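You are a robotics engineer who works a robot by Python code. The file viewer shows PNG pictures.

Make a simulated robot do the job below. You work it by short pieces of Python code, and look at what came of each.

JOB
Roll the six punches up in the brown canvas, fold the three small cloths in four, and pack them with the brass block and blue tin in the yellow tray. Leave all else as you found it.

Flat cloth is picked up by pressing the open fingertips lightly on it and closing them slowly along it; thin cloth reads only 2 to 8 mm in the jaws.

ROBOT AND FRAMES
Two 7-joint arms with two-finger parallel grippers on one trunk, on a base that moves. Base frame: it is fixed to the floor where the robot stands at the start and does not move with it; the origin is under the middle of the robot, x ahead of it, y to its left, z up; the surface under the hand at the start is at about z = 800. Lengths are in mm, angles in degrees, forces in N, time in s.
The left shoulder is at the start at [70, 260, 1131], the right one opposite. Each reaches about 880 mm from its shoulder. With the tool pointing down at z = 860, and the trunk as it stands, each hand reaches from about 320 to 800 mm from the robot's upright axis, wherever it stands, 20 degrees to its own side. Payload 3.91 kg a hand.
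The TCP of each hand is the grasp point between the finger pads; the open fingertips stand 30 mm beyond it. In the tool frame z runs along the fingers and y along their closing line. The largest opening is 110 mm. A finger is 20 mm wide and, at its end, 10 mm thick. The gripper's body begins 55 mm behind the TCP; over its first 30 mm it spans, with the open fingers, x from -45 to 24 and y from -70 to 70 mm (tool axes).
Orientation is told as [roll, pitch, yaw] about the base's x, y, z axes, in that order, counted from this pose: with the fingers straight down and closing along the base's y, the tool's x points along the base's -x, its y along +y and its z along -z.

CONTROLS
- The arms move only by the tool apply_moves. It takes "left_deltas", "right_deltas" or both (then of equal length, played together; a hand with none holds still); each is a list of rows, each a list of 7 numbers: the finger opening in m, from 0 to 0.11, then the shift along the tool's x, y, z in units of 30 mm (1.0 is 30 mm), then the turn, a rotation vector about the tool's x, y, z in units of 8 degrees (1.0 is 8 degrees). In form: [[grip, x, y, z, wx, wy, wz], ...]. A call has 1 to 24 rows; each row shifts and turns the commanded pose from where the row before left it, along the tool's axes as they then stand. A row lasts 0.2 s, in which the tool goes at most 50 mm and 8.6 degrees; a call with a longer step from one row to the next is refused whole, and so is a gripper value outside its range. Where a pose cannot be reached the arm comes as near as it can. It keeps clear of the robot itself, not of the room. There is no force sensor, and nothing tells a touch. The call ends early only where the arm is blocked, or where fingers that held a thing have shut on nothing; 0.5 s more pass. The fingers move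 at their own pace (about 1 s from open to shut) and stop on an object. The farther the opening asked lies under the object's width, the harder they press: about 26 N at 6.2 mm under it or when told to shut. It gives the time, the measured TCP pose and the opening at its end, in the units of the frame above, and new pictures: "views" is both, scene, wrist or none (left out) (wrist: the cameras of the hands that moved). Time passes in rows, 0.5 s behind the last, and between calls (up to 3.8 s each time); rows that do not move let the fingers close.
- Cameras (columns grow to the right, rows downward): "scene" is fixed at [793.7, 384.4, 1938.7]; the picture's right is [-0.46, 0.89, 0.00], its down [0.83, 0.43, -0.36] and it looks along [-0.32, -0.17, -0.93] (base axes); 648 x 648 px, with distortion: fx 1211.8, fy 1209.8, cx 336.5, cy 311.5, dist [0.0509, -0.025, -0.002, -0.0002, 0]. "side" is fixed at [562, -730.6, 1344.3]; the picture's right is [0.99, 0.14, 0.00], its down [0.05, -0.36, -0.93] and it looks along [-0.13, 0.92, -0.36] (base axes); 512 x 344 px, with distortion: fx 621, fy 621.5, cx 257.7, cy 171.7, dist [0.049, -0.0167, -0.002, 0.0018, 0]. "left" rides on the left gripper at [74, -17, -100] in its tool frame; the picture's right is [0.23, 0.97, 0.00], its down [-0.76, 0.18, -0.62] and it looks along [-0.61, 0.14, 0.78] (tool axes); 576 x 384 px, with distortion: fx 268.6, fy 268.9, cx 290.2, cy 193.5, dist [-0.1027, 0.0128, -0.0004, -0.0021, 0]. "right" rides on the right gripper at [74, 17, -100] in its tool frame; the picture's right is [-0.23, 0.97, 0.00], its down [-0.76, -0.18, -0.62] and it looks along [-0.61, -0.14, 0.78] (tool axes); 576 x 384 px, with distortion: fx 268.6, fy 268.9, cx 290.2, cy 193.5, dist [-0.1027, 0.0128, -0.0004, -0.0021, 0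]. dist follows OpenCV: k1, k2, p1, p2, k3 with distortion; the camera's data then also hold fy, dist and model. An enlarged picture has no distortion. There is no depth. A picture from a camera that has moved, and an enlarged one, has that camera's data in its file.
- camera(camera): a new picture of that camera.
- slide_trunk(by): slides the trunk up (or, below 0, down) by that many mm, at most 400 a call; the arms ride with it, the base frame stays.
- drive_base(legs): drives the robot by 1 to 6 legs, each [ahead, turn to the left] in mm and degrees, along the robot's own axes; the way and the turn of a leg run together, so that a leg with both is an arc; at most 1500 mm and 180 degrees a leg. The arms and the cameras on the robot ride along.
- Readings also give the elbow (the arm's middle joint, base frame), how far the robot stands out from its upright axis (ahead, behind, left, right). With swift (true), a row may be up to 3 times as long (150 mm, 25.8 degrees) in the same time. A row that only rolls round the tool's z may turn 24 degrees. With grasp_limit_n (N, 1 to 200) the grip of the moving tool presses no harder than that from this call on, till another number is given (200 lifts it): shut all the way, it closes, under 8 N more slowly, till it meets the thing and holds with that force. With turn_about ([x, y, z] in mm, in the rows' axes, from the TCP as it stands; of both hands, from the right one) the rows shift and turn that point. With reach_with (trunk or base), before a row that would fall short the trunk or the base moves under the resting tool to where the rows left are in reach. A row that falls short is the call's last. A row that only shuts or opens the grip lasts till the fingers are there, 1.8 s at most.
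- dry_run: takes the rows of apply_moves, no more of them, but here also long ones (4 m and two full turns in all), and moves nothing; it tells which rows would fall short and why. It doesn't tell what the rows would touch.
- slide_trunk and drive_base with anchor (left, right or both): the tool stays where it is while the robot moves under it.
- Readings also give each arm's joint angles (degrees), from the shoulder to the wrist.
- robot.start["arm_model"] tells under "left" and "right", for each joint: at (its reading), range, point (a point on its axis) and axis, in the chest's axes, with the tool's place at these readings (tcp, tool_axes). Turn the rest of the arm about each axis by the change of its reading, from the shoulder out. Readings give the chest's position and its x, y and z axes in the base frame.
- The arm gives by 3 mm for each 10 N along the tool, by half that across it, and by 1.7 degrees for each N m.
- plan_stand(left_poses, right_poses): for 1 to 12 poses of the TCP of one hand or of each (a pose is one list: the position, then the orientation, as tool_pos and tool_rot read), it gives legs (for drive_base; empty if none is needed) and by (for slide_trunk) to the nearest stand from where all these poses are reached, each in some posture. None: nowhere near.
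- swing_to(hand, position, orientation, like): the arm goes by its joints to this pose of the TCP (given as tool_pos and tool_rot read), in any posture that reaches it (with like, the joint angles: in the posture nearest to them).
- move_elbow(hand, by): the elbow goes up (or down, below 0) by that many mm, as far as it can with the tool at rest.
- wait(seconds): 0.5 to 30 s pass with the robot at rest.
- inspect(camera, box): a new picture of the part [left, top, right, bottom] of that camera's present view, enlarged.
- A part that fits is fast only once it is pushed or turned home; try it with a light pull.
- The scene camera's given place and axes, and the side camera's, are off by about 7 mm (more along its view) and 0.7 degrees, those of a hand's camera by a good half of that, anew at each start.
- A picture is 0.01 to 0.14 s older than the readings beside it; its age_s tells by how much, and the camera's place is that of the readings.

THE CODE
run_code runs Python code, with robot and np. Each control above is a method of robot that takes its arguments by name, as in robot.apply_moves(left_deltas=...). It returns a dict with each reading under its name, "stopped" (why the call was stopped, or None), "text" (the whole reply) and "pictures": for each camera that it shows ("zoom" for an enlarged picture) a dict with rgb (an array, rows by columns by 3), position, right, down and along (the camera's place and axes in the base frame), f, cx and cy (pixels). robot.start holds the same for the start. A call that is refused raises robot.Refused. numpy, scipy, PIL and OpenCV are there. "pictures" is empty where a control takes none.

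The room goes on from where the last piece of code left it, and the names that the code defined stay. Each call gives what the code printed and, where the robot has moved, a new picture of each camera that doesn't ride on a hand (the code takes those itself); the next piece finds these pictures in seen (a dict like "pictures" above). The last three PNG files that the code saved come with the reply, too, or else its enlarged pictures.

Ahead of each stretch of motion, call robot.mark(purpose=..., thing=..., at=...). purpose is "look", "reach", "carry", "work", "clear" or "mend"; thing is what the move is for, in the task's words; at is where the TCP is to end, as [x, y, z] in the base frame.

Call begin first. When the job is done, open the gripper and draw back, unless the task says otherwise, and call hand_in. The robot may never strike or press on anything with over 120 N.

Request:
begin()

```text
The code runs in /workdir/runs/start0.
time: 0.0
left_tool_pos: [364.4, 465.5, 960.3]
left_tool_rot: [0.0, 0.0, 0.1]
left_finger_gap: 110.2
left_joint angles: [-19.4, 124.4, 10.0, 128.2, -59.7, 17.4, 142.1]
left_elbow: [171.0, 569.0, 1327.0]
right_tool_pos: [313.5, 47.6, 1055.4]
right_tool_rot: [0.1, 0.1, -0.1]
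right_finger_gap: 110.2
right_joint angles: [124.7, -5.9, -83.6, 116.0, -75.0, 31.5, -141.7]
right_elbow: [375.0, -190.0, 1346.0]
trunk travel left (down, up): [-641.0, 299.0]
robot x, y, heading: [-1.2, -0.3, -0.1]
stands out: [460.0, 280.0, 650.0, 320.0]
chest position: [0.1, 0.3, 1131.0]
chest axes: [[1.0, 0.0, -0.0001], [0.0, 1.0, -0.0003], [0.0001, 0.0003, 1.0]]
at 0 s; pictures: scene, side
```

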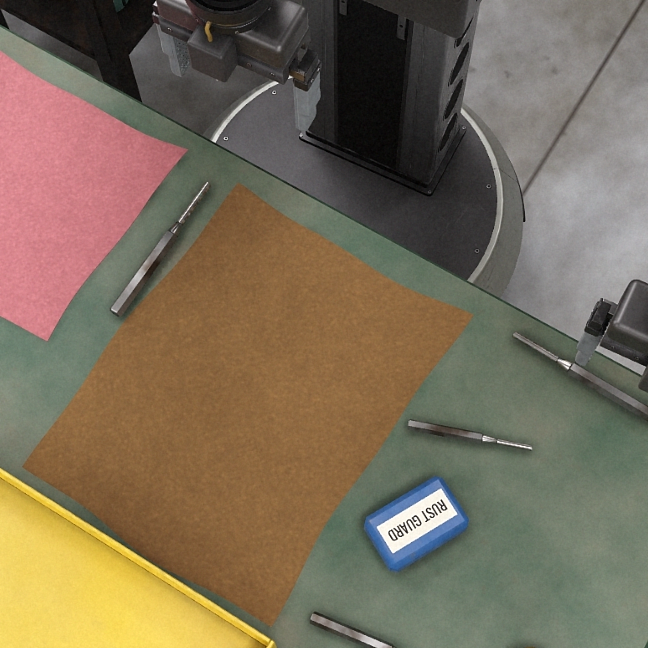

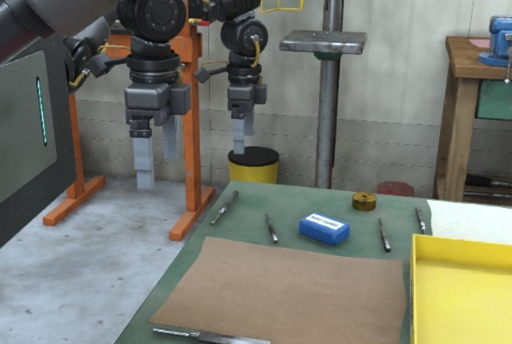

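```python
import numpy as np, cv2
from PIL import Image
print(robot.start.keys())
print(robot.start['text'])
print(robot.start['arm_model'])
P={}
for c in ['scene','side','left','right']:
    r=robot.camera(camera=c)
    p=r['pictures'][c]; P[c]=p
    print(c,{k:v for k,v in p.items() if k!='rgb'})
for c in ['left','right']:
    Image.fromarray(P[c]['rgb']).resize((1152,768),Image.LANCZOS).save(c+'.png')
```

```text
dict_keys(['stopped', 'text', 'time', 'left_tool_pos', 'left_tool_rot', 'left_finger_gap', 'left_joint angles', 'left_elbow', 'right_tool_pos', 'right_tool_rot', 'right_finger_gap', 'right_joint angles', 'right_elbow', 'trunk travel left (down, up)', 'robot x, y, heading', 'stands out', 'chest position', 'chest axes', 'pictures', 'arm_model'])
time: 0.0
left_tool_pos: [364.4, 465.5, 960.3]
left_tool_rot: [0.0, 0.0, 0.1]
left_finger_gap: 110.2
left_joint angles: [-19.4, 124.4, 10.0, 128.2, -59.7, 17.4, 142.1]
left_elbow: [171.0, 569.0, 1327.0]
right_tool_pos: [313.5, 47.6, 1055.4]
right_tool_rot: [0.1, 0.1, -0.1]
right_finger_gap: 110.2
right_joint angles: [124.7, -5.9, -83.6, 116.0, -75.0, 31.5, -141.7]
right_elbow: [375.0, -190.0, 1346.0]
trunk travel left (down, up): [-641.0, 299.0]
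robot x, y, heading: [-1.2, -0.3, -0.1]
stands out: [460.0, 280.0, 650.0, 320.0]
chest position: [0.1, 0.3, 1131.0]
chest axes: [[1.0, 0.0, -0.0001], [0.0, 1.0, -0.0003], [0.0001, 0.0003, 1.0]]
{'left': {'at': [-19.44, 124.4, 10.05, 128.22, -59.72, 17.42, 142.09], 'range': [[-66.0, 170.0], [-23.0, 147.0], [-147.0, 147.0], [2.0, 144.0], [-84.0, 84.0], [-115.0, 115.0], [-172.0, 172.0]], 'point': [[69.9, 187.5, 0.1], [69.9, 259.9, 0.1], [91.2, 353.5, 60.6], [171.2, 569.0, 195.9], [345.6, 450.8, 93.7], [364.0, 465.1, 19.7], [364.0, 465.1, -35.3]], 'axis': [[0.0, -1.0, -0.0003], [0.9431, 0.0001, -0.3326], [-0.1879, -0.825, -0.533], [-0.1057, 0.5565, -0.8241], [-0.7518, -0.5872, -0.3], [-0.6154, 0.7882, -0.0007], [-0.0011, 0.0001, 1.0]], 'slides': [False, False, False, False, False, False, False], 'tcp': [364.2, 465.0, -170.3], 'tool_axes': [[-1.0, -0.0012, -0.0011], [-0.0012, 1.0, -0.0001], [0.0011, -0.0001, -1.0]]}, 'right': {'at': [124.65, -5.94, -83.62, 116.0, -74.98, 31.46, -141.67], 'range': [[-66.0, 170.0], [-23.0, 147.0], [-147.0, 147.0], [2.0, 144.0], [-84.0, 84.0], [-115.0, 115.0], [-172.0, 172.0]], 'point': [[69.9, -188.1, 0.0], [69.9, -260.4, 0.0], [162.7, -248.7, 64.2], [374.9, -190.7, 215.1], [281.6, 21.3, 180.7], [313.3, 46.6, 114.6], [313.3, 46.7, 59.6]], 'axis': [[0.0, -1.0, -0.0003], [0.5687, 0.0002, -0.8226], [0.8181, 0.1034, 0.5657], [-0.5557, -0.1107, 0.824], [0.6706, 0.5262, 0.5229], [-0.6187, 0.7856, 0.0028], [-0.0008, 0.0029, -1.0]], 'slides': [False, False, False, False, False, False, False], 'tcp': [313.2, 47.1, -75.4], 'tool_axes': [[-1.0, 0.002, 0.0008], [0.002, 1.0, 0.0029], [-0.0008, 0.0029, -1.0]]}}
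scene {'position': array([ 793.7,  384.4, 1938.7]), 'right': array([-0.4566,  0.8897,  0.    ]), 'down': array([ 0.8287,  0.4253, -0.3639]), 'along': array([-0.3238, -0.1662, -0.9314]), 'f': 1211.8, 'cx': 336.5, 'cy': 311.5, 'fy': 1209.8, 'dist': array([ 0.0509, -0.025 , -0.002 , -0.0002,  0.    ]), 'model': 'radial', 'age_s': 0.102}
side {'position': array([ 562. , -730.6, 1344.3]), 'right': array([0.9898, 0.1426, 0.    ]), 'down': array([ 0.0512, -0.3552, -0.9334]), 'along': array([-0.1331,  0.9238, -0.3589]), 'f': 621.0, 'cx': 257.7, 'cy': 171.7, 'fy': 621.5, 'dist': array([ 0.049 , -0.0167, -0.002 ,  0.0018,  0.    ]), 'model': 'radial', 'age_s': 0.089}
left {'position': array([ 290.5,  448.2, 1060.1]), 'right': array([-2.291e-01,  9.734e-01,  8.000e-04]), 'down': array([0.7606, 0.1785, 0.6242]), 'along': array([ 0.6075,  0.1437, -0.7813]), 'f': 268.6, 'cx': 290.2, 'cy': 193.5, 'fy': 268.9, 'dist': array([-0.1027,  0.0128, -0.0004, -0.0021,  0.    ]), 'model': 'radial', 'age_s': 0.082}
right {'position': array([ 239.2,   64.6, 1155.6]), 'right': array([0.2282, 0.9736, 0.0037]), 'down': array([ 0.762 , -0.181 ,  0.6218]), 'along': array([ 0.6061, -0.1391, -0.7831]), 'f': 268.6, 'cx': 290.2, 'cy': 193.5, 'fy': 268.9, 'dist': array([-0.1027,  0.0128, -0.0004, -0.0021,  0.    ]), 'model': 'radial', 'age_s': 0.107}
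at 0 s; pictures: left.png, right.png
```

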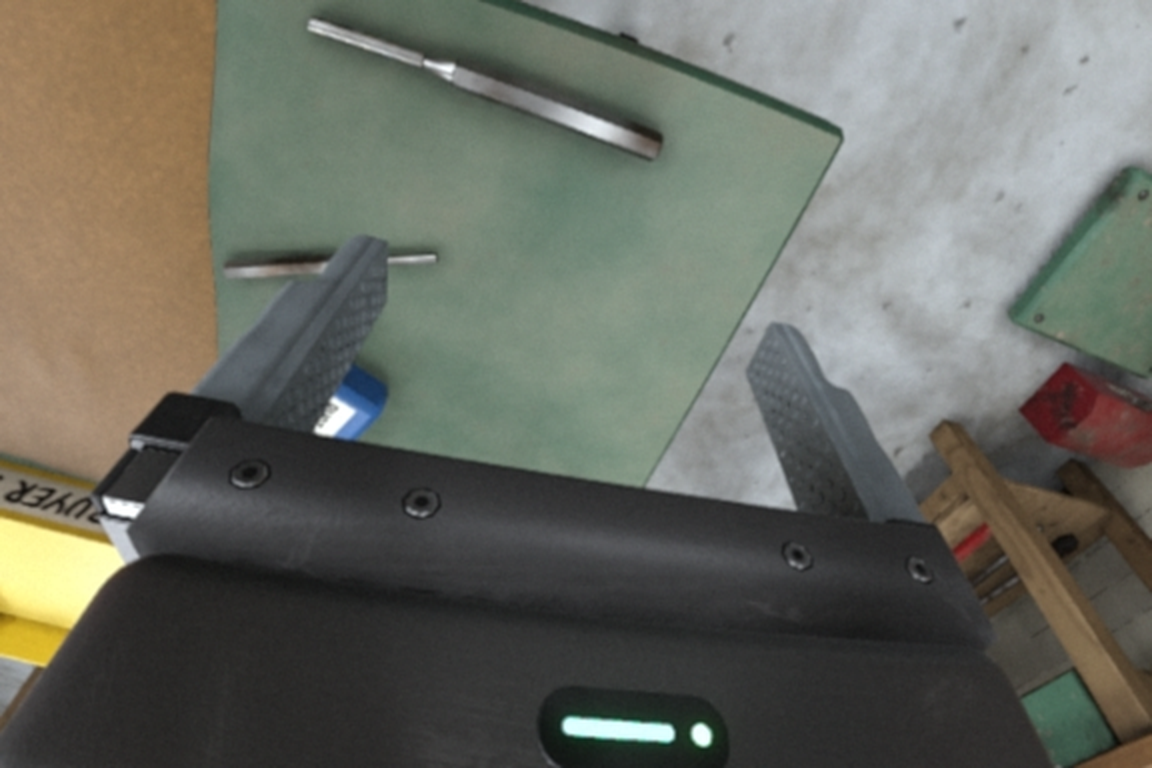

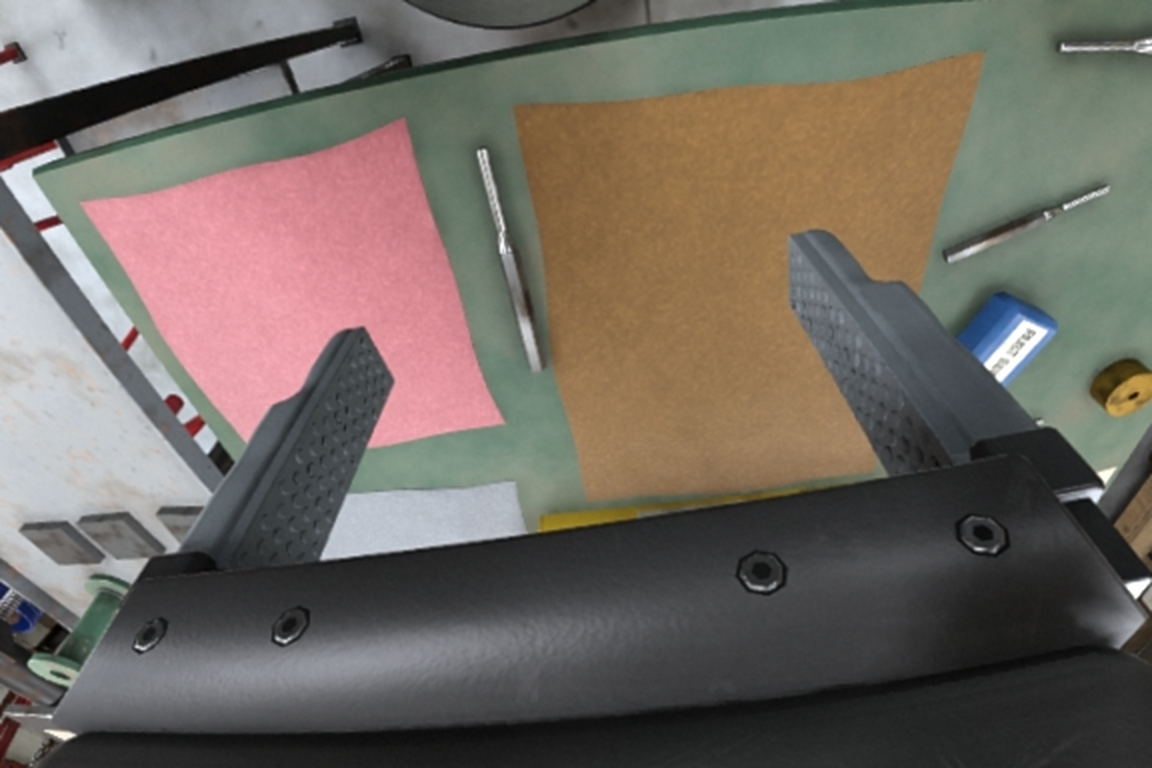

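```python
from scipy.spatial.transform import Rotation as Rot
def camK(p):
    return np.array([[p['f'],0,p['cx']],[0,p.get('fy',p['f']),p['cy']],[0,0,1.]]), np.array(p.get('dist',np.zeros(5)),float)
def camR(p):
    R=np.array([p['right'],p['down'],p['along']],float)
    u,s,vt=np.linalg.svd(R); return u@vt
def proj(p,X):
    X=np.asarray(X,float); sh=X.shape[:-1]
    Y=(X.reshape(-1,3)-p['position'])@camR(p).T
    K,d=camK(p)
    x=Y[:,0]/Y[:,2]; y=Y[:,1]/Y[:,2]; r2=x*x+y*y
    rad=1+d[0]*r2+d[1]*r2**2+d[4]*r2**3
    xd=x*rad+2*d[2]*x*y+d[3]*(r2+2*x*x); yd=y*rad+d[2]*(r2+2*y*y)+2*d[3]*x*y
    uv=np.stack([K[0,0]*xd+K[0,2],K[1,1]*yd+K[1,2]],1)
    uv[(Y[:,2]<=1)|(r2>4 if p['f']<300 and d[0]!=0 else r2>(1.0 if d[0]!=0 else 100))]=-1e4
    return uv.reshape(*sh,2)
def ray(p,uv):
    K,d=camK(p)
    n=cv2.undistortPointsIter(np.array(uv,float).reshape(-1,1,2),K,d,None,None,(cv2.TERM_CRITERIA_COUNT|cv2.TERM_CRITERIA_EPS,100,1e-9)).reshape(-1,2)
    v=np.c_[n,np.ones(len(n))]@camR(p)
    return v/np.linalg.norm(v,axis=1,keepdims=True)
def bp(p,uv,z=800):
    v=ray(p,uv); t=(z-p['position'][2])/v[:,2]
    return (p['position']+v*t[:,None]).squeeze()
def tri(obs):
    A=np.zeros((3,3));b=np.zeros(3)
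    for p,uv in obs:
        v=ray(p,uv)[0]; M=np.eye(3)-np.outer(v,v); A+=M; b+=M@p['position']
    X=np.linalg.solve(A,b)
    return X,[np.round(np.linalg.norm(np.cross(X-p['position'],ray(p,uv)[0])),1) for p,uv in obs]
def ortho(p,z=800,xr=(200,1100),yr=(-500,700),s=1.0,grid=50):
    # top view: up = +x, left = +y
    xs=np.arange(xr[1],xr[0],-1/s); ys=np.arange(yr[1],yr[0],-1/s)
    Y,X=np.meshgrid(ys,xs)
    uv=proj(p,np.stack([X,Y,np.full_like(X,z)],-1)).astype(np.float32)
    im=cv2.remap(p['rgb'],uv[...,0],uv[...,1],cv2.INTER_CUBIC)
    if grid:
        ov=im.copy()
        for x in range(int(np.ceil(xr[0]/grid)*grid),int(xr[1])+1,grid):
            r=int(round((xr[1]-x)*s)); cv2.line(ov,(0,r),(im.shape[1],r),(255,255,255),1)
        for y in range(int(np.ceil(yr[0]/grid)*grid),int(yr[1])+1,grid):
            c=int(round((yr[1]-y)*s)); cv2.line(ov,(c,0),(c,im.shape[0]),(255,255,255),1)
        im=cv2.addWeighted(im,0.75,ov,0.25,0)
        for x in range(int(np.ceil(xr[0]/grid)*grid),int(xr[1])+1,grid):
            r=int(round((xr[1]-x)*s)); cv2.putText(im,str(x),(2,r-2),0,0.4,(0,255,255),1)
        for y in range(int(np.ceil(yr[0]/grid)*grid),int(yr[1])+1,grid):
            c=int(round((yr[1]-y)*s)); cv2.putText(im,str(y),(c+2,12),0,0.4,(0,255,255),1)
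    return im
def save(im,n): Image.fromarray(im).save(n+'.png')
for c in ['scene','side','right']:
    save(ortho(P[c]),'o_'+c)
```

```text
at 0 s; pictures: o_scene.png, o_side.png, o_right.png
```

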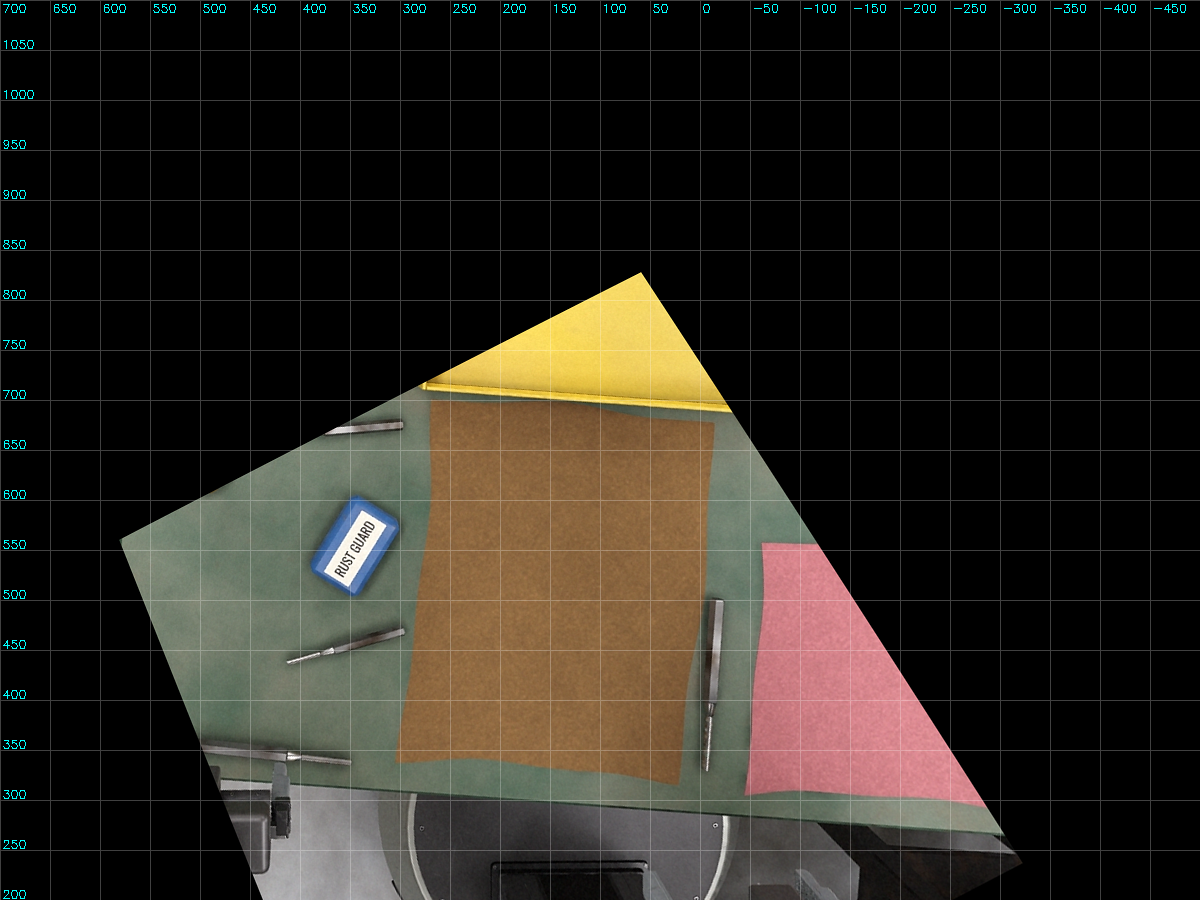

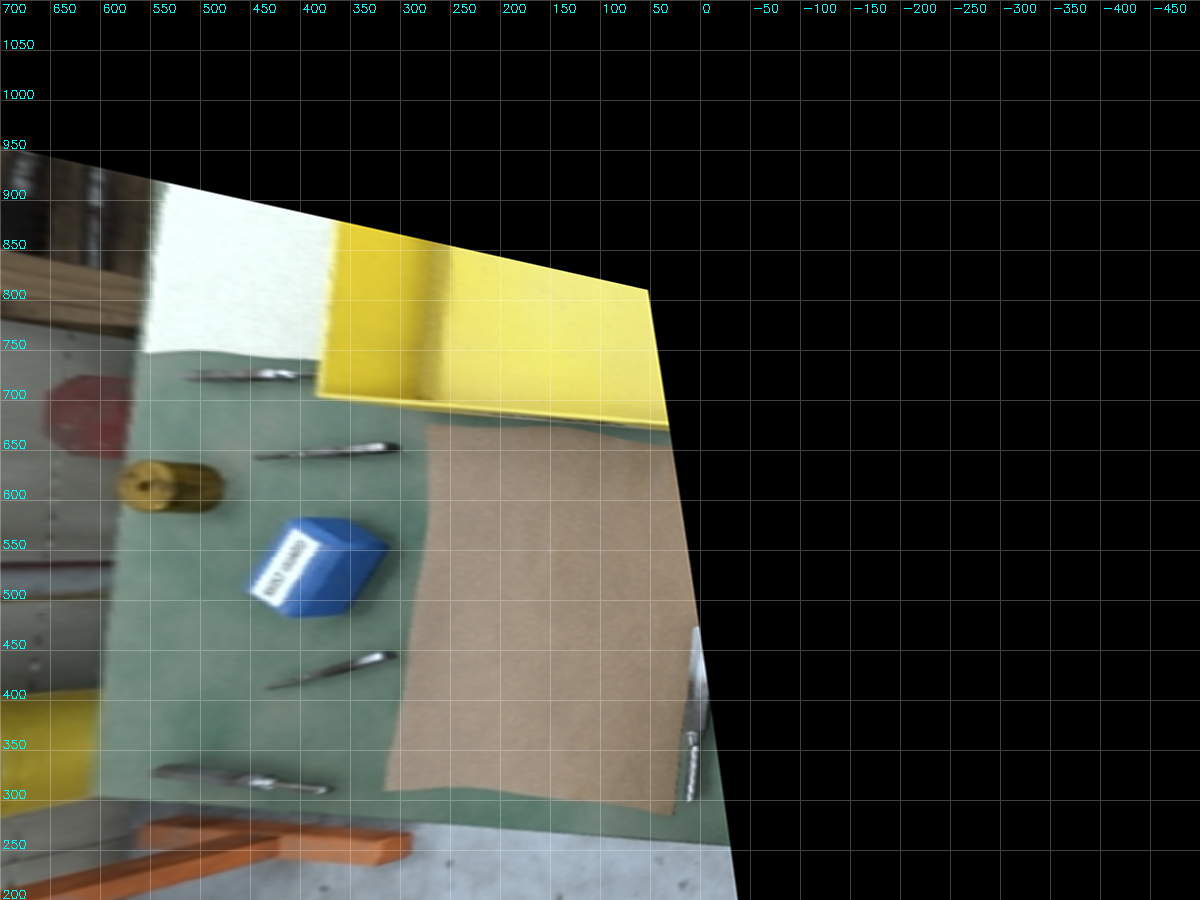

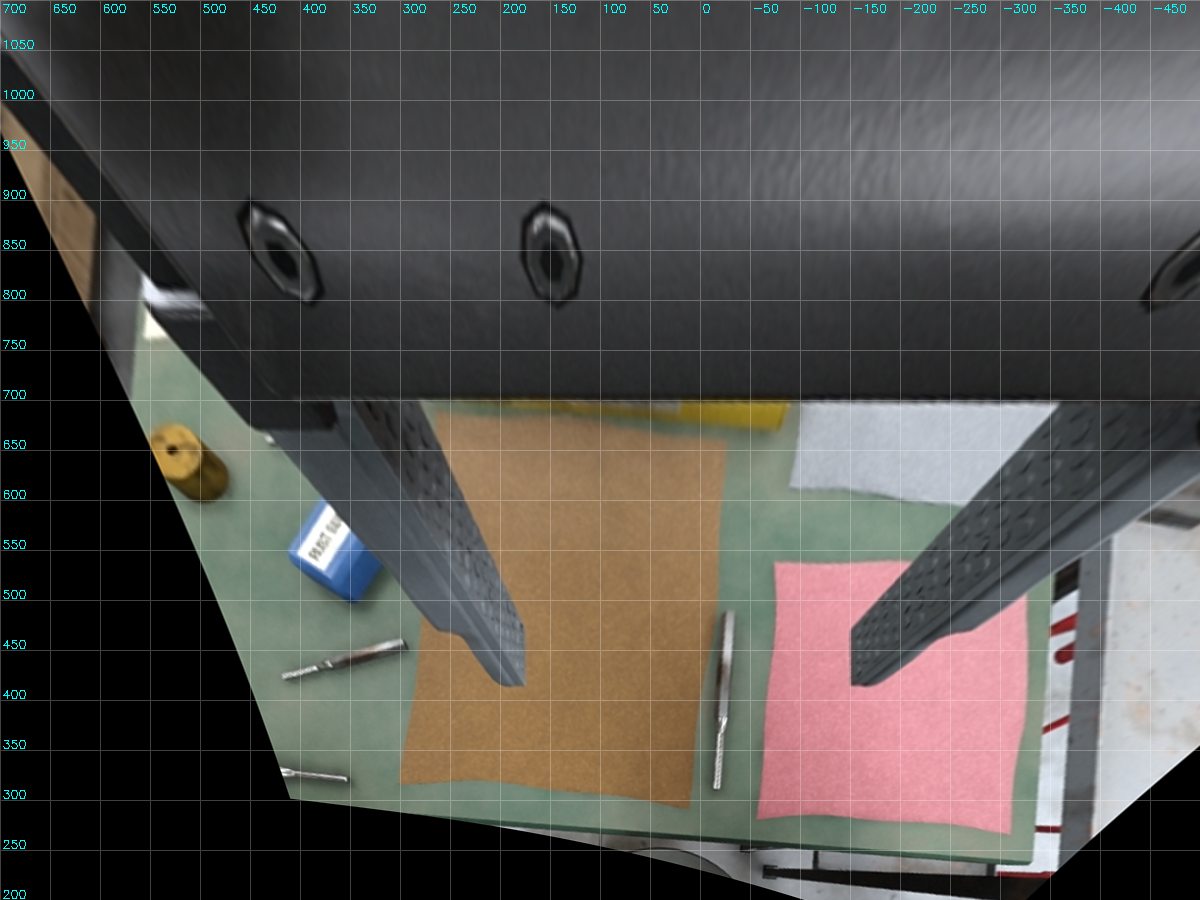

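```python
z1=robot.inspect(camera='side',box=[340,160,512,290])['pictures']['zoom']
z2=robot.inspect(camera='side',box=[190,160,362,290])['pictures']['zoom']
z3=robot.inspect(camera='scene',box=[80,160,260,340])['pictures']['zoom']
print(z1['rgb'].shape,{k:v for k,v in z1.items() if k!='rgb'})
```

```text
(346, 512, 3) {'position': array([ 562. , -730.6, 1344.3]), 'right': array([0.9898, 0.1426, 0.    ]), 'down': array([ 0.0512, -0.3552, -0.9334]), 'along': array([-0.1331,  0.9238, -0.3589]), 'f': 1655.6, 'cx': -171.6, 'cy': 30.9, 'age_s': 0.089}
at 0 s; pictures: 006_zoom.png, 007_zoom.png, 008_zoom.png
```

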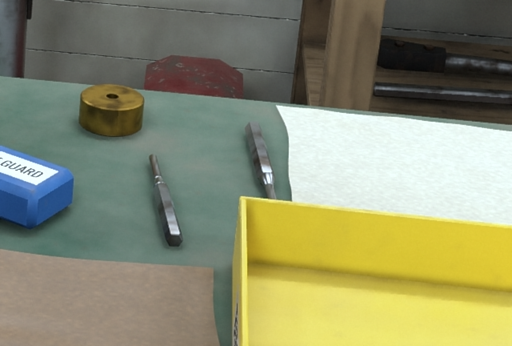

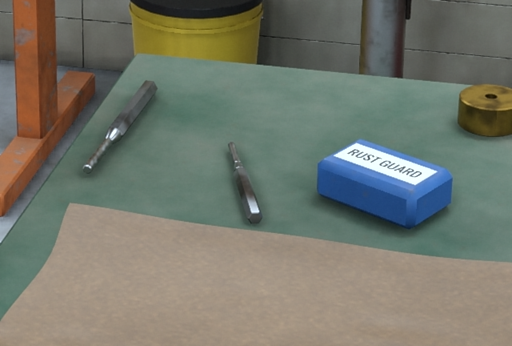

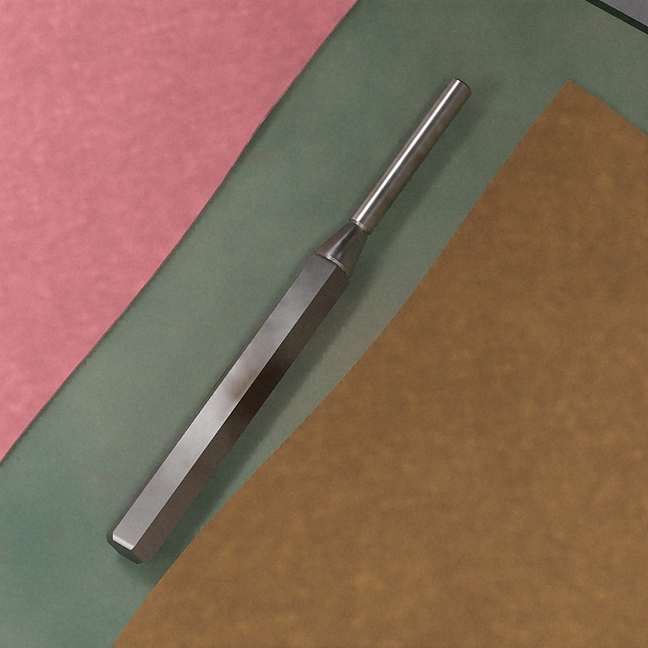

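```python
def zoom(cam,uv,half=20):
    H,W=P[cam]['rgb'].shape[:2]
    hw=half; hh=half*H/W
    l=int(np.clip(uv[0]-hw,0,W-2*hw)); t=int(np.clip(uv[1]-hh,0,H-2*hh))
    return robot.inspect(camera=cam,box=[l,t,int(l+2*hw),int(t+2*hh)])['pictures']['zoom']
feat={'scene':{'cNL':(473,316),'cNR':(238,183),'cFR':(23,466),'cFL':(272,626),'pNL':(188,150),'pFL':(48,341)},
'side':{'cNL':(206,237),'cNR':(149,322),'cFL':(404,260),'tNL':(231,181),'wNL':(428,199)},
'right':{'cNL':(492,26),'cNR':(257,52),'cFR':(293,250),'pNL':(202,58),'pFL':(253,212),'pNR':(40,101),'gNL':(258,241)},
'left':{'tNL':(421,67)}}
Z={}
tiles=[]
for cam,d in feat.items():
    for k,uv in d.items():
        z=zoom(cam,uv,half=54 if cam=='scene' else 45)
        v=ray(P[cam],uv)[0]; q=proj(z,P[cam]['position']+v*500)
        Z[cam,k]=(z,q)
        M=np.array([[2,0,120-2*q[0]],[0,2,120-2*q[1]]],float)
        t=cv2.warpAffine(z['rgb'],M,(240,240),flags=cv2.INTER_CUBIC)
        for i in range(0,240,20):
            cv2.line(t,(i,0),(i,5),(0,255,255),1);cv2.line(t,(0,i),(5,i),(0,255,255),1)
        cv2.drawMarker(t,(120,120),(0,255,255),cv2.MARKER_CROSS,10,1)
        cv2.putText(t,cam+' '+k,(8,232),0,0.5,(255,255,255),1)
        tiles.append(t)
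def montage(tiles,n=5):
    while len(tiles)%n: tiles=tiles+[np.zeros_like(tiles[0])]
    return np.vstack([np.hstack(tiles[i:i+n]) for i in range(0,len(tiles),n)])
save(montage(tiles),'m')
```

```text
at 0 s; pictures: m.png
```

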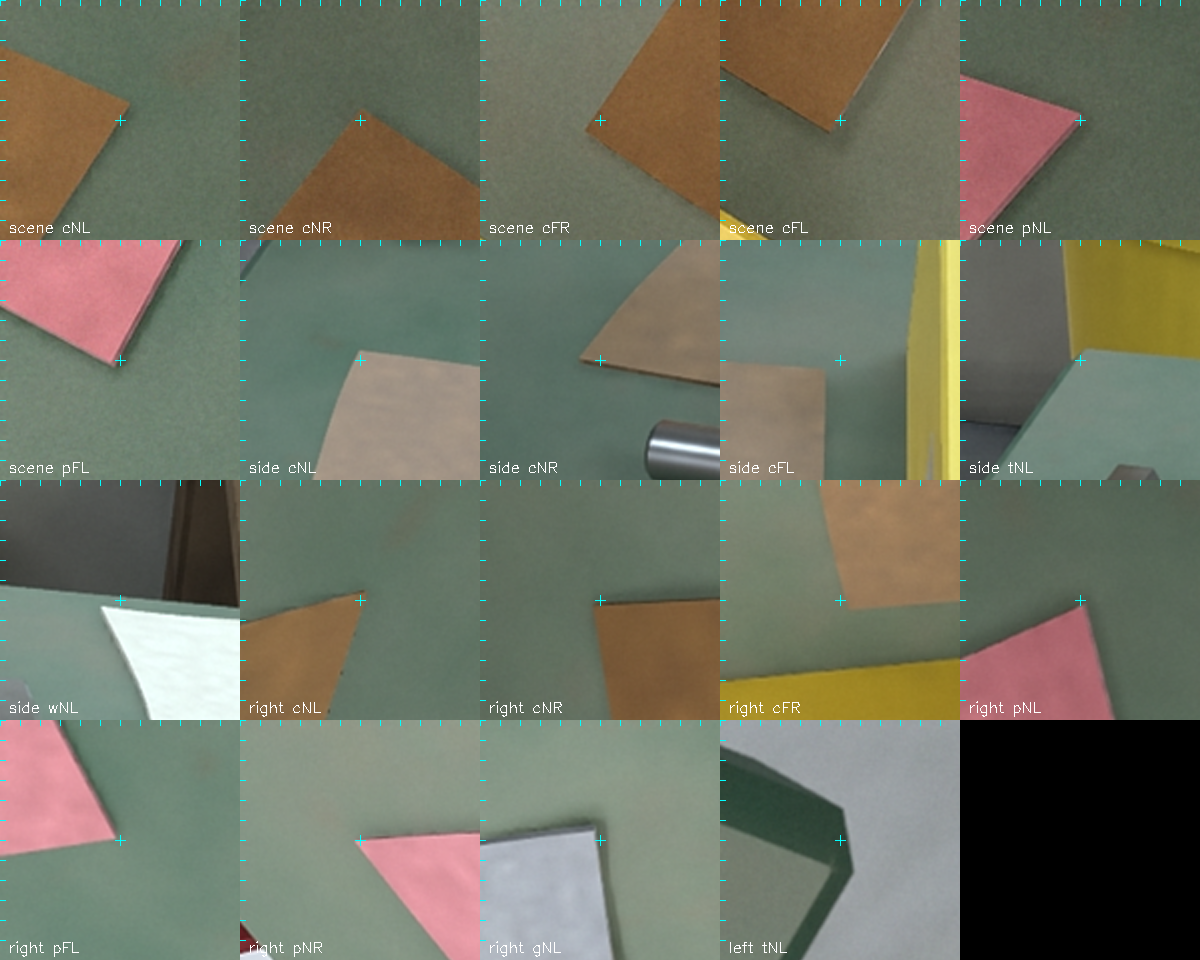

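```python
OBS=[]  # (cam, name, picture, uv)
def pick(cam,k,tx,ty,sc=2):
    z,q=Z[cam,k]; uv=q+(np.array([tx%240,ty%240])-120)/sc
    OBS.append((cam,k,z,uv))
for cam,k,a,b in [('scene','cNL',129,103),('scene','cNR',365,110),('scene','cFR',585,130),('scene','cFL',830,131),('scene','pNL',1079,115),('scene','pFL',112,363),
 ('side','cNL',359,351),('side','cNR',580,358),('side','cFL',825,370),('side','tNL',1086,350),('right','cNL',365,594),('right','cNR',594,604),('right','cFR',847,610),('right','pNL',1084,606),('right','pFL',116,839),('left','tNL',832,866)]:
    pick(cam,k,a,b)
feat2={'scene':{'Atip':(208,183),'Abutt':(114,315),'Btip':(514,334),'Ctip':(532,448),'Cbutt':(409,423),'Dbutt':(312,617),'fR1':(180,70),'fR2':(305,127),'fL':(583,362)},
'side':{'Atip':(153,330),'Btip':(212,223),'Ctip':(266,214),'Cbutt':(275,241),'Dbutt':(387,249),'Bbutt':(236,192),'fR1':(145,186),'fR2':(171,157),'fL':(238,152)},
'right':{'Atip':(241,75),'Abutt':(268,184),'Btip':(530,23),'Ctip':(555,94),'Cbutt':(473,128)},
'left':{'Btip':(154,12),'Bbutt':(329,73),'Ctip':(219,129),'Cbutt':(113,136)}}
def tilesfor(feat,sc=2):
    tiles=[]
    for cam,d in feat.items():
        for k,uv in d.items():
            z=zoom(cam,uv,half=54 if cam=='scene' else 45)
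            v=ray(P[cam],uv)[0]; q=proj(z,P[cam]['position']+v*500)
            Z[cam,k]=(z,q)
            M=np.array([[sc,0,120-sc*q[0]],[0,sc,120-sc*q[1]]],float)
            t=cv2.warpAffine(z['rgb'],M,(240,240),flags=cv2.INTER_CUBIC)
            for i in range(0,240,20):
                cv2.line(t,(i,0),(i,5),(0,255,255),1);cv2.line(t,(0,i),(5,i),(0,255,255),1)
            cv2.drawMarker(t,(120,120),(0,255,255),cv2.MARKER_CROSS,10,1)
            cv2.putText(t,cam+' '+k,(8,232),0,0.5,(255,255,255),1)
            tiles.append(t)
    return tiles
tl=tilesfor(feat2,1.5)
save(montage(tl[:15]),'m1');save(montage(tl[15:]),'m2')
```

```text
at 0 s; pictures: m1.png, m2.png
```

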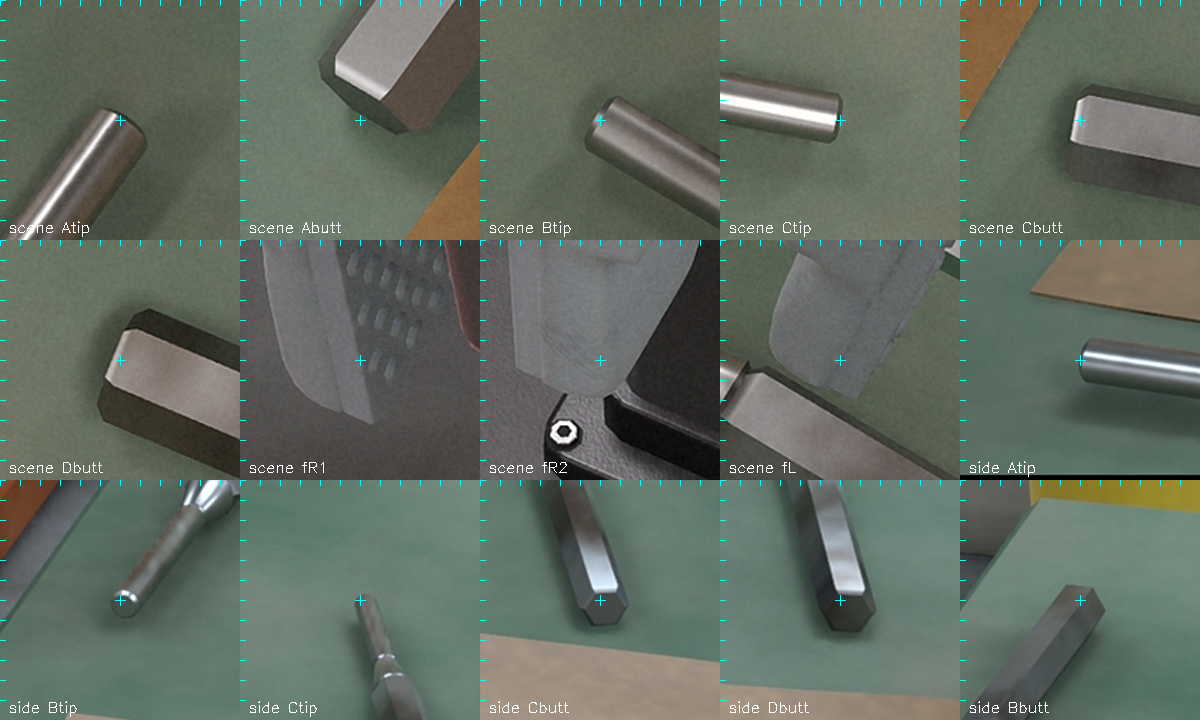

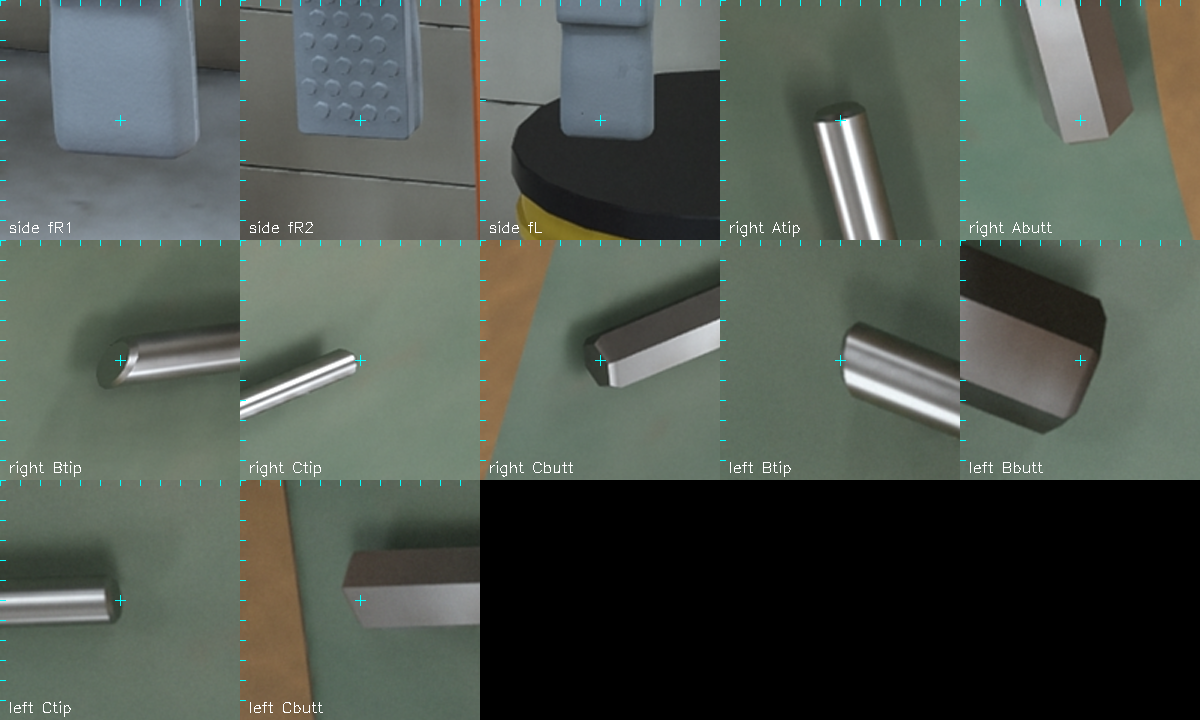

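```python
for cam,k,a,b in [('scene','Atip',125,130),('scene','Abutt',358,98),('scene','Btip',603,122),('scene','Ctip',840,118),('scene','Cbutt',1073,135),('scene','Dbutt',119,362),
('side','Atip',1083,360),('side','Btip',124,605),('side','Ctip',365,600),('side','Cbutt',604,608),('side','Dbutt',851,612),('side','Bbutt',1081,608),
('right','Atip',839,112),('right','Abutt',1090,108),('right','Btip',113,365),('right','Ctip',349,362),('right','Cbutt',596,362),
('left','Btip',853,355),('left','Bbutt',1072,365),('left','Ctip',114,601),('left','Cbutt',356,580),
('scene','fR1',375,423),('scene','fR2',517,367),('scene','fL',858,399),('side','fR2',354,136),('side','fR1',122,155),('side','fL',608,138)]:
    pick(cam,k,a,b,1.5)
R0=np.diag([-1.,1,-1])
def rpy2R(rpy): return Rot.from_euler('xyz',rpy,degrees=True).as_matrix()@R0
def R2rpy(R): return Rot.from_matrix(R@R0.T).as_euler('xyz',degrees=True)
S=robot.start
def toolpt(st,h,v): return np.array(st[h+'_tool_pos'])+rpy2R(st[h+'_tool_rot'])@np.array(v,float)
KNOWN={('scene','fR1'):toolpt(S,'right',[-9.5,-55.1,30]),('scene','fR2'):toolpt(S,'right',[-9.5,55.1,30]),('scene','fL'):toolpt(S,'left',[-9.5,-55.1,30]),
('side','fR2'):toolpt(S,'right',[0,55.1,30]),('side','fR1'):toolpt(S,'right',[0,-61,30]),('side','fL'):toolpt(S,'left',[0,-61,30])}
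from scipy.optimize import least_squares
CAMS=['scene','side','left','right']
CAL={c:np.zeros(6) for c in CAMS}
def fix(p,cam,c=None):
    c=CAL[cam] if c is None else c
    R=camR(p); q=dict(p)
    q['position']=p['position']+R.T@c[:3]
    R2=Rot.from_rotvec(np.radians(c[3:])).as_matrix()@R
    q['right'],q['down'],q['along']=R2
    return q
HGT={'Atip':6.5,'Abutt':6.5,'Btip':6,'Bbutt':6,'Ctip':4,'Cbutt':4,'Dbutt':4.5,'tNL':0}
def BA(zfix=None,verbose=True):
    names=sorted({k for c,k,_,_ in OBS if (c,k) not in KNOWN})
    X0=[]
    for n in names:
        o=[(p,uv) for c,k,p,uv in OBS if k==n]; X0.append(np.mean([bp(p,uv,802) for p,uv in o],0))
    def res(x):
        cal={c:x[6*i:6*i+6] for i,c in enumerate(CAMS)}; zt=x[24]; X=x[25:].reshape(-1,3); r=[]
        for c,k,p,uv in OBS:
            q=fix(p,c,cal[c]); Xw=KNOWN[c,k] if (c,k) in KNOWN else X[names.index(k)]
            d=np.linalg.norm(Xw-q['position'])
            r+=list((proj(q,Xw)-uv)*d/q['f']/(1.0 if (c,k) in KNOWN else 0.5))
        for c in CAMS:
            s=1 if c in('scene','side') else 0.55
            r+=list(cal[c][:3]/(np.array([4,4,7])*s))+list(cal[c][3:]/(0.45*s))
        for n,Xi in zip(names,X):
            h=HGT.get(n,1.5)
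            r.append((Xi[2]-zt-h)/1.0 if h is not None else 0)
        r.append((zt-(800 if zfix is None else zfix))/(10 if zfix is None else 0.3))
        return np.array(r)
    x0=np.r_[np.concatenate([CAL[c] for c in CAMS]),800,np.ravel(X0)]
    s=least_squares(res,x0,loss='soft_l1',f_scale=2)
    for i,c in enumerate(CAMS): CAL[c]=s.x[6*i:6*i+6]
    cov=np.linalg.inv(s.jac.T@s.jac)
    PT={n:X for n,X in zip(names,s.x[25:].reshape(-1,3))}
    if verbose:
        for c in CAMS: print(c,CAL[c].round(2))
        print('zt',s.x[24].round(2),np.sqrt(cov[24,24]).round(2))
        for i,n in enumerate(names): print(n,PT[n].round(1),np.sqrt(np.diag(cov)[25+3*i:28+3*i]).round(1))
        print([(c,k,np.round(s.fun[2*i:2*i+2],1).tolist()) for i,(c,k,_,_) in enumerate(OBS) if np.abs(s.fun[2*i:2*i+2]).max()>1.5])
    return PT,s.x[24]
PT,ZT=BA()
```

```text
scene [ 0.21 -5.9  11.16 -0.73  0.08 -0.42]
side [ 0.9   1.87 -2.42  0.27 -0.13  0.4 ]
left [-0.08  0.58 -7.78 -0.01 -0.01  0.14]
right [ 1.47 -0.95  7.79  0.05  0.36  0.07]
zt 800.37 1.02
Abutt [480.9 -27.1 805.6] [1.  1.1 1.3]
Atip [312.5 -13.6 807.3] [0.8 1.  1. ]
Bbutt [341.7 496.5 806.2] [0.9 1.3 1.2]
Btip [323.2 339.2 806.3] [0.7 0.8 1. ]
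Cbutt [453.4 285.2 804.7] [0.7 0.8 1.1]
Ctip [421.8 401.4 805.7] [0.8 1.  1.1]
Dbutt [657.8 285.7 804.8] [1.1 1.1 1.2]
cFL [681.4 256.4 801.8] [1.1 1.1 1.2]
cFR [656.4 -26.4 801.4] [1.3 1.2 1.3]
cNL [319.8 294.2 801.5] [0.7 0.8 1. ]
cNR [294.4  11.6 801.9] [0.8 0.9 1. ]
pFL [536.6 -72.4 802.1] [1.1 1.2 1.2]
pNL [284.3 -54.4 802.2] [0.9 1.1 1.3]
tNL [315.6 583.  800.2] [1.  1.9 1.3]
[('scene', 'Abutt', [1.9, 0.1]), ('right', 'Abutt', [-1.2, 1.5])]
at 0 s; pictures: none, as the robot has not moved
```

```python
from scipy.interpolate import PchipInterpolator, CubicSpline
ST=dict(robot.start)
CMD={h:[np.array(ST[h+'_tool_pos'],float),rpy2R(ST[h+'_tool_rot']),0.11] for h in('left','right')}
def Rz(a): return Rot.from_euler('z',a,degrees=True).as_matrix()
def Rax(ax,a): return Rot.from_rotvec(np.radians(a)*np.array(ax,float)/np.linalg.norm(ax)).as_matrix()
def down(yaw): return Rz(yaw)@R0
def rows_from(start,poses):
    p,R,_=start; rows=[]
    for q,Q,g in poses:
        d=R.T@(q-p)/30; w=np.degrees(Rot.from_matrix(R.T@Q).as_rotvec())/8
        rows.append([float(np.clip(g,0,0.11))]+[float(v) for v in d]+[float(v) for v in w]); p,R=q,Q
    return rows
def path(start,wps,v=42,w=7.8):
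    """wps: (pos,R,grip[,n rows]); smooth (pchip) through the points"""
    ps=[start[0]];Rs=[start[1]];gs=[start[2]];ns=[];fixed=[]
    for wp in wps:
        q=np.array(wp[0],float) if wp[0] is not None else ps[-1]; Q=wp[1] if wp[1] is not None else Rs[-1]; g=wp[2] if wp[2] is not None else gs[-1]
        n=max(1,int(np.ceil(max(np.linalg.norm(q-ps[-1])/v,np.degrees(Rot.from_matrix(Rs[-1].T@Q).magnitude())/w)-1e-6)))
        if len(wp)>3: n=max(n,wp[3])
        ps.append(q);Rs.append(Q);gs.append(g);ns.append(n)
    for it in range(40):
        T=np.r_[0,np.cumsum(ns)]; t=np.arange(1,T[-1]+1)
        pp=PchipInterpolator(T,np.array(ps))(t) if len(ps)>2 else np.array([ps[0]+(ps[1]-ps[0])*k/T[-1] for k in t])
        out=[];bad=set();prev=ps[0]
        for k,q in zip(t,pp):
            i=np.searchsorted(T,k)-1; s=(k-T[i])/ns[i]
            Q=Rs[i]@Rot.from_rotvec(Rot.from_matrix(Rs[i].T@Rs[i+1]).as_rotvec()*s).as_matrix()
            out.append([q,Q,gs[i]+(gs[i+1]-gs[i])*s])
            if np.linalg.norm(q-prev)>49.5: bad.add(i)
            prev=q
        if not bad: return out
        for i in bad: ns[i]+=1
    raise Exception('path')
def status(r):
    for h in('left','right'):
        print(h,r[h+'_tool_pos'],r[h+'_tool_rot'],'gap',r[h+'_finger_gap'],'err',np.round(np.array(r[h+'_tool_pos'])-CMD[h][0],1),'q',r[h+'_joint angles'])
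    print('t',r['time'],'stopped',r['stopped'],'chest',r['chest position'])
def play(left=None,right=None,dry=False,quiet=False,**kw):
    global ST
    d={h:list(x) for h,x in(('left',left),('right',right)) if x}
    n=max(len(x) for x in d.values())
    for h in d: d[h]+= [d[h][-1]]*(n-len(d[h]))
    if dry:
        if n>24:
            idx=np.unique(np.round(np.linspace(0,n-1,24)).astype(int)); d={h:[x[i] for i in idx] for h,x in d.items()}
        r=robot.dry_run(**{h+'_deltas':rows_from(CMD[h],x) for h,x in d.items()}); print(r['text']); return r
    for i in range(0,n,24):
        r=robot.apply_moves(**{h+'_deltas':rows_from(CMD[h],x[i:i+24]) for h,x in d.items()},**kw)
        ST=r
        for h,x in d.items(): CMD[h]=list(x[i:i+24][-1])
        err=max(np.linalg.norm(np.array(r[h+'_tool_pos'])-CMD[h][0]) for h in d)
        if r['stopped'] or err>8:
            print('!!',r['text'])
            for h in d: CMD[h][0]=np.array(r[h+'_tool_pos'],float);CMD[h][1]=rpy2R(r[h+'_tool_rot'])
            raise Exception('stopped/short')
    if not quiet: status(r)
    return r
def go(left=None,right=None,v=42,w=7.8,**kw):
    return play(path(CMD['left'],left,v,w) if left else None,path(CMD['right'],right,v,w) if right else None,**kw)
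def cam(c): return fix(robot.camera(camera=c)['pictures'][c],c)
def insp(c,box): return fix(robot.inspect(camera=c,box=[int(b) for b in box])['pictures']['zoom'],c)
def mark(purpose,thing,at): robot.mark(purpose=purpose,thing=thing,at=[float(round(a,1)) for a in at])
r=go(left=[([337,460,880],down(-96.7),0.04),([337,460,832],None,None)],dry=True)
print({k:v for k,v in r.items() if k!='text'})
r=go(left=[([730,450,950],down(-90),0.04),([730,450,832],None,None)],dry=True)
r=go(right=[([415,-22,900],down(-4.6),0.04),([415,-22,832],None,None),([415,-22,900],None,None),([416,142,880],down(84.4),None),([416,142,833],None,None)],dry=True)
r=go(right=[([415,-22,900],down(-4.6),0.04),([415,-22,832],None,None),([415,-22,900],None,None),([416,142,880],down(-95.6),None),([416,142,833],None,None)],dry=True)
```

```text
every row is in reach
{'stopped': None, 'every row is in reach': '', 'pictures': {}}
left hand would fall short: row 7, 8, 9, 10, 11, 12, 15, 16, 17 (row 7: joint 1, 2 at its end (1 is at the shoulder); short by 16.0 mm and 3.0 degrees; the last pose is in reach with the trunk moved by -50.0 mm; with reach_with the robot looks for a place from which the rows are in reach)
right hand would fall short: row 15, 16, 17, 18, 19, 20, 21, 22, 24 (row 15: the arm would meet the robot's body; short by 19.0 mm and 7.0 degrees; another posture of the arm reaches the last pose; with reach_with the robot looks for a place from which the rows are in reach)
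every row is in reach
at 0 s; pictures: scene, side
```

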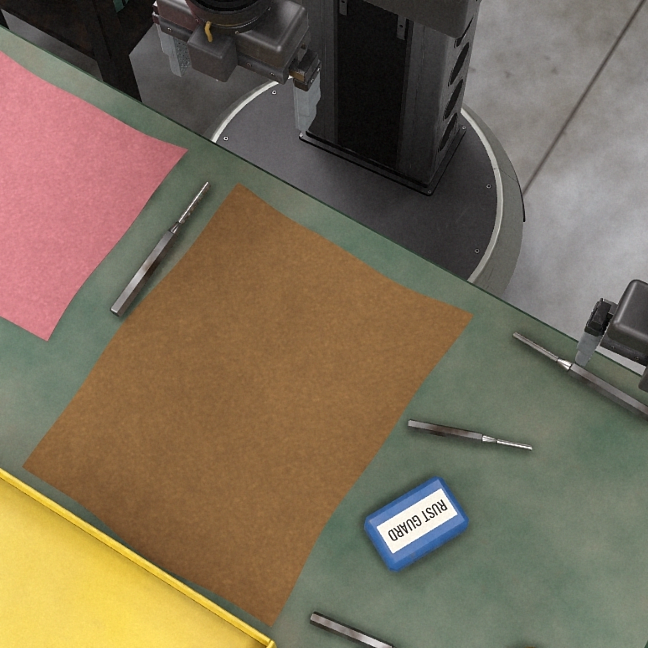

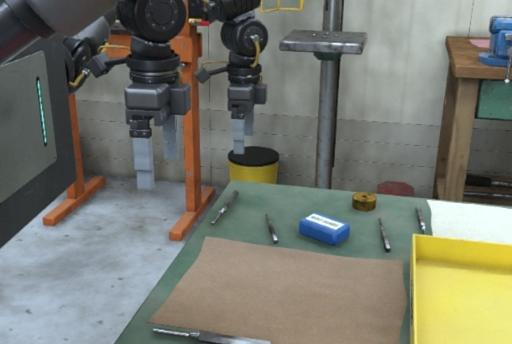

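```python
AM=robot.start['arm_model']
def fk(h,q,chest=np.array([0,0,1131.]),hd=0,full=False):
    m=AM[h]; R=np.eye(3); t=np.zeros(3); pts=[]
    for i in range(7):
        a=np.array(m['axis'][i]); p=np.array(m['point'][i])
        pts.append(R@p+t)
        Ri=Rax(a,q[i]-m['at'][i]); t=t+R@(p-Ri@p); R=R@Ri
    H=Rz(hd)
    P_=H@(R@np.array(m['tcp'])+t)+chest; Q=H@R@np.array(m['tool_axes']).T
    return (P_,Q,np.array(pts)@H.T+chest) if full else (P_,Q)
def ik(h,pos,R,q0,chest=np.array([0,0,1131.]),hd=0,reg=0.02):
    lo,hi=np.array(AM[h]['range']).T; q0=np.clip(np.array(q0,float),lo+1.1,hi-1.1)
    def f(q):
        p,Q=fk(h,q,chest,hd); return np.r_[p-pos,5*np.degrees(Rot.from_matrix(Q@R.T).as_rotvec()),reg*(q-q0)]
    s=least_squares(f,q0,bounds=(lo+1,hi-1),max_nfev=60); return s.x,np.linalg.norm(s.fun[:6])
z=insp('side',[0,0,256,300]); 
ps=cam('side'); pc=cam('scene')
def bpy(p,uv,y): v=ray(p,uv)[0]; return p['position']+v*(y-p['position'][1])/v[1]
for uv in [(65,40),(78,150),(45,80),(55,165),(5,243)]: print(uv,[bpy(ps,uv,y).round() for y in(-100,0,100)])
for uv in [(300,135),(430,195),(520,200),(480,272),(215,140),(470,35),(390,8)]: print(uv,[bp(pc,uv,z).round() for z in(200,300,400,700,800)])
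z2=insp('scene',[220,0,540,300])
```

```text
(65, 40) [array([ 266., -100., 1231.]), array([ 219.,    0., 1213.]), array([ 172.,  100., 1195.])]
(78, 150) [array([ 267., -100., 1107.]), array([ 220.,    0., 1070.]), array([ 173.,  100., 1033.])]
(45, 80) [array([ 238., -100., 1187.]), array([ 186.,    0., 1162.]), array([ 135.,  100., 1137.])]
(55, 165) [array([ 237., -100., 1087.]), array([ 186.,    0., 1047.]), array([ 134.,  100., 1006.])]
(5, 243) [array([ 160., -100.,  980.]), array([ 96.,   0., 922.]), array([ 33., 100., 865.])]
(300, 135) [array([ -89., -136.,  200.]), array([ -39., -107.,  300.]), array([ 12., -77., 400.]), array([163.,  13., 700.]), array([214.,  43., 800.])]
(430, 195) [array([-85., 100., 200.]), array([-35., 117., 300.]), array([ 15., 133., 400.]), array([166., 181., 700.]), array([217., 197., 800.])]
(520, 200) [array([-141.,  233.,  200.]), array([-88., 241., 300.]), array([-34., 250., 400.]), array([126., 275., 700.]), array([180., 284., 800.])]
(480, 272) [array([  2., 227., 200.]), array([ 47., 236., 300.]), array([ 93., 245., 400.]), array([228., 272., 700.]), array([274., 280., 800.])]
(215, 140) [array([ -19., -256.,  200.]), array([  28., -219.,  300.]), array([  74., -182.,  400.]), array([214., -72., 700.]), array([260., -35., 800.])]
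(470, 35) [array([-390.,   31.,  200.]), array([-322.,   52.,  300.]), array([-254.,   72.,  400.]), array([-50., 132., 700.]), array([ 18., 152., 800.])]
(390, 8) [array([-379., -113.,  200.]), array([-311.,  -85.,  300.]), array([-244.,  -56.,  400.]), array([-42.,  29., 700.]), array([ 25.,  58., 800.])]
at 0 s; pictures: 060_zoom.png, 063_zoom.png
```

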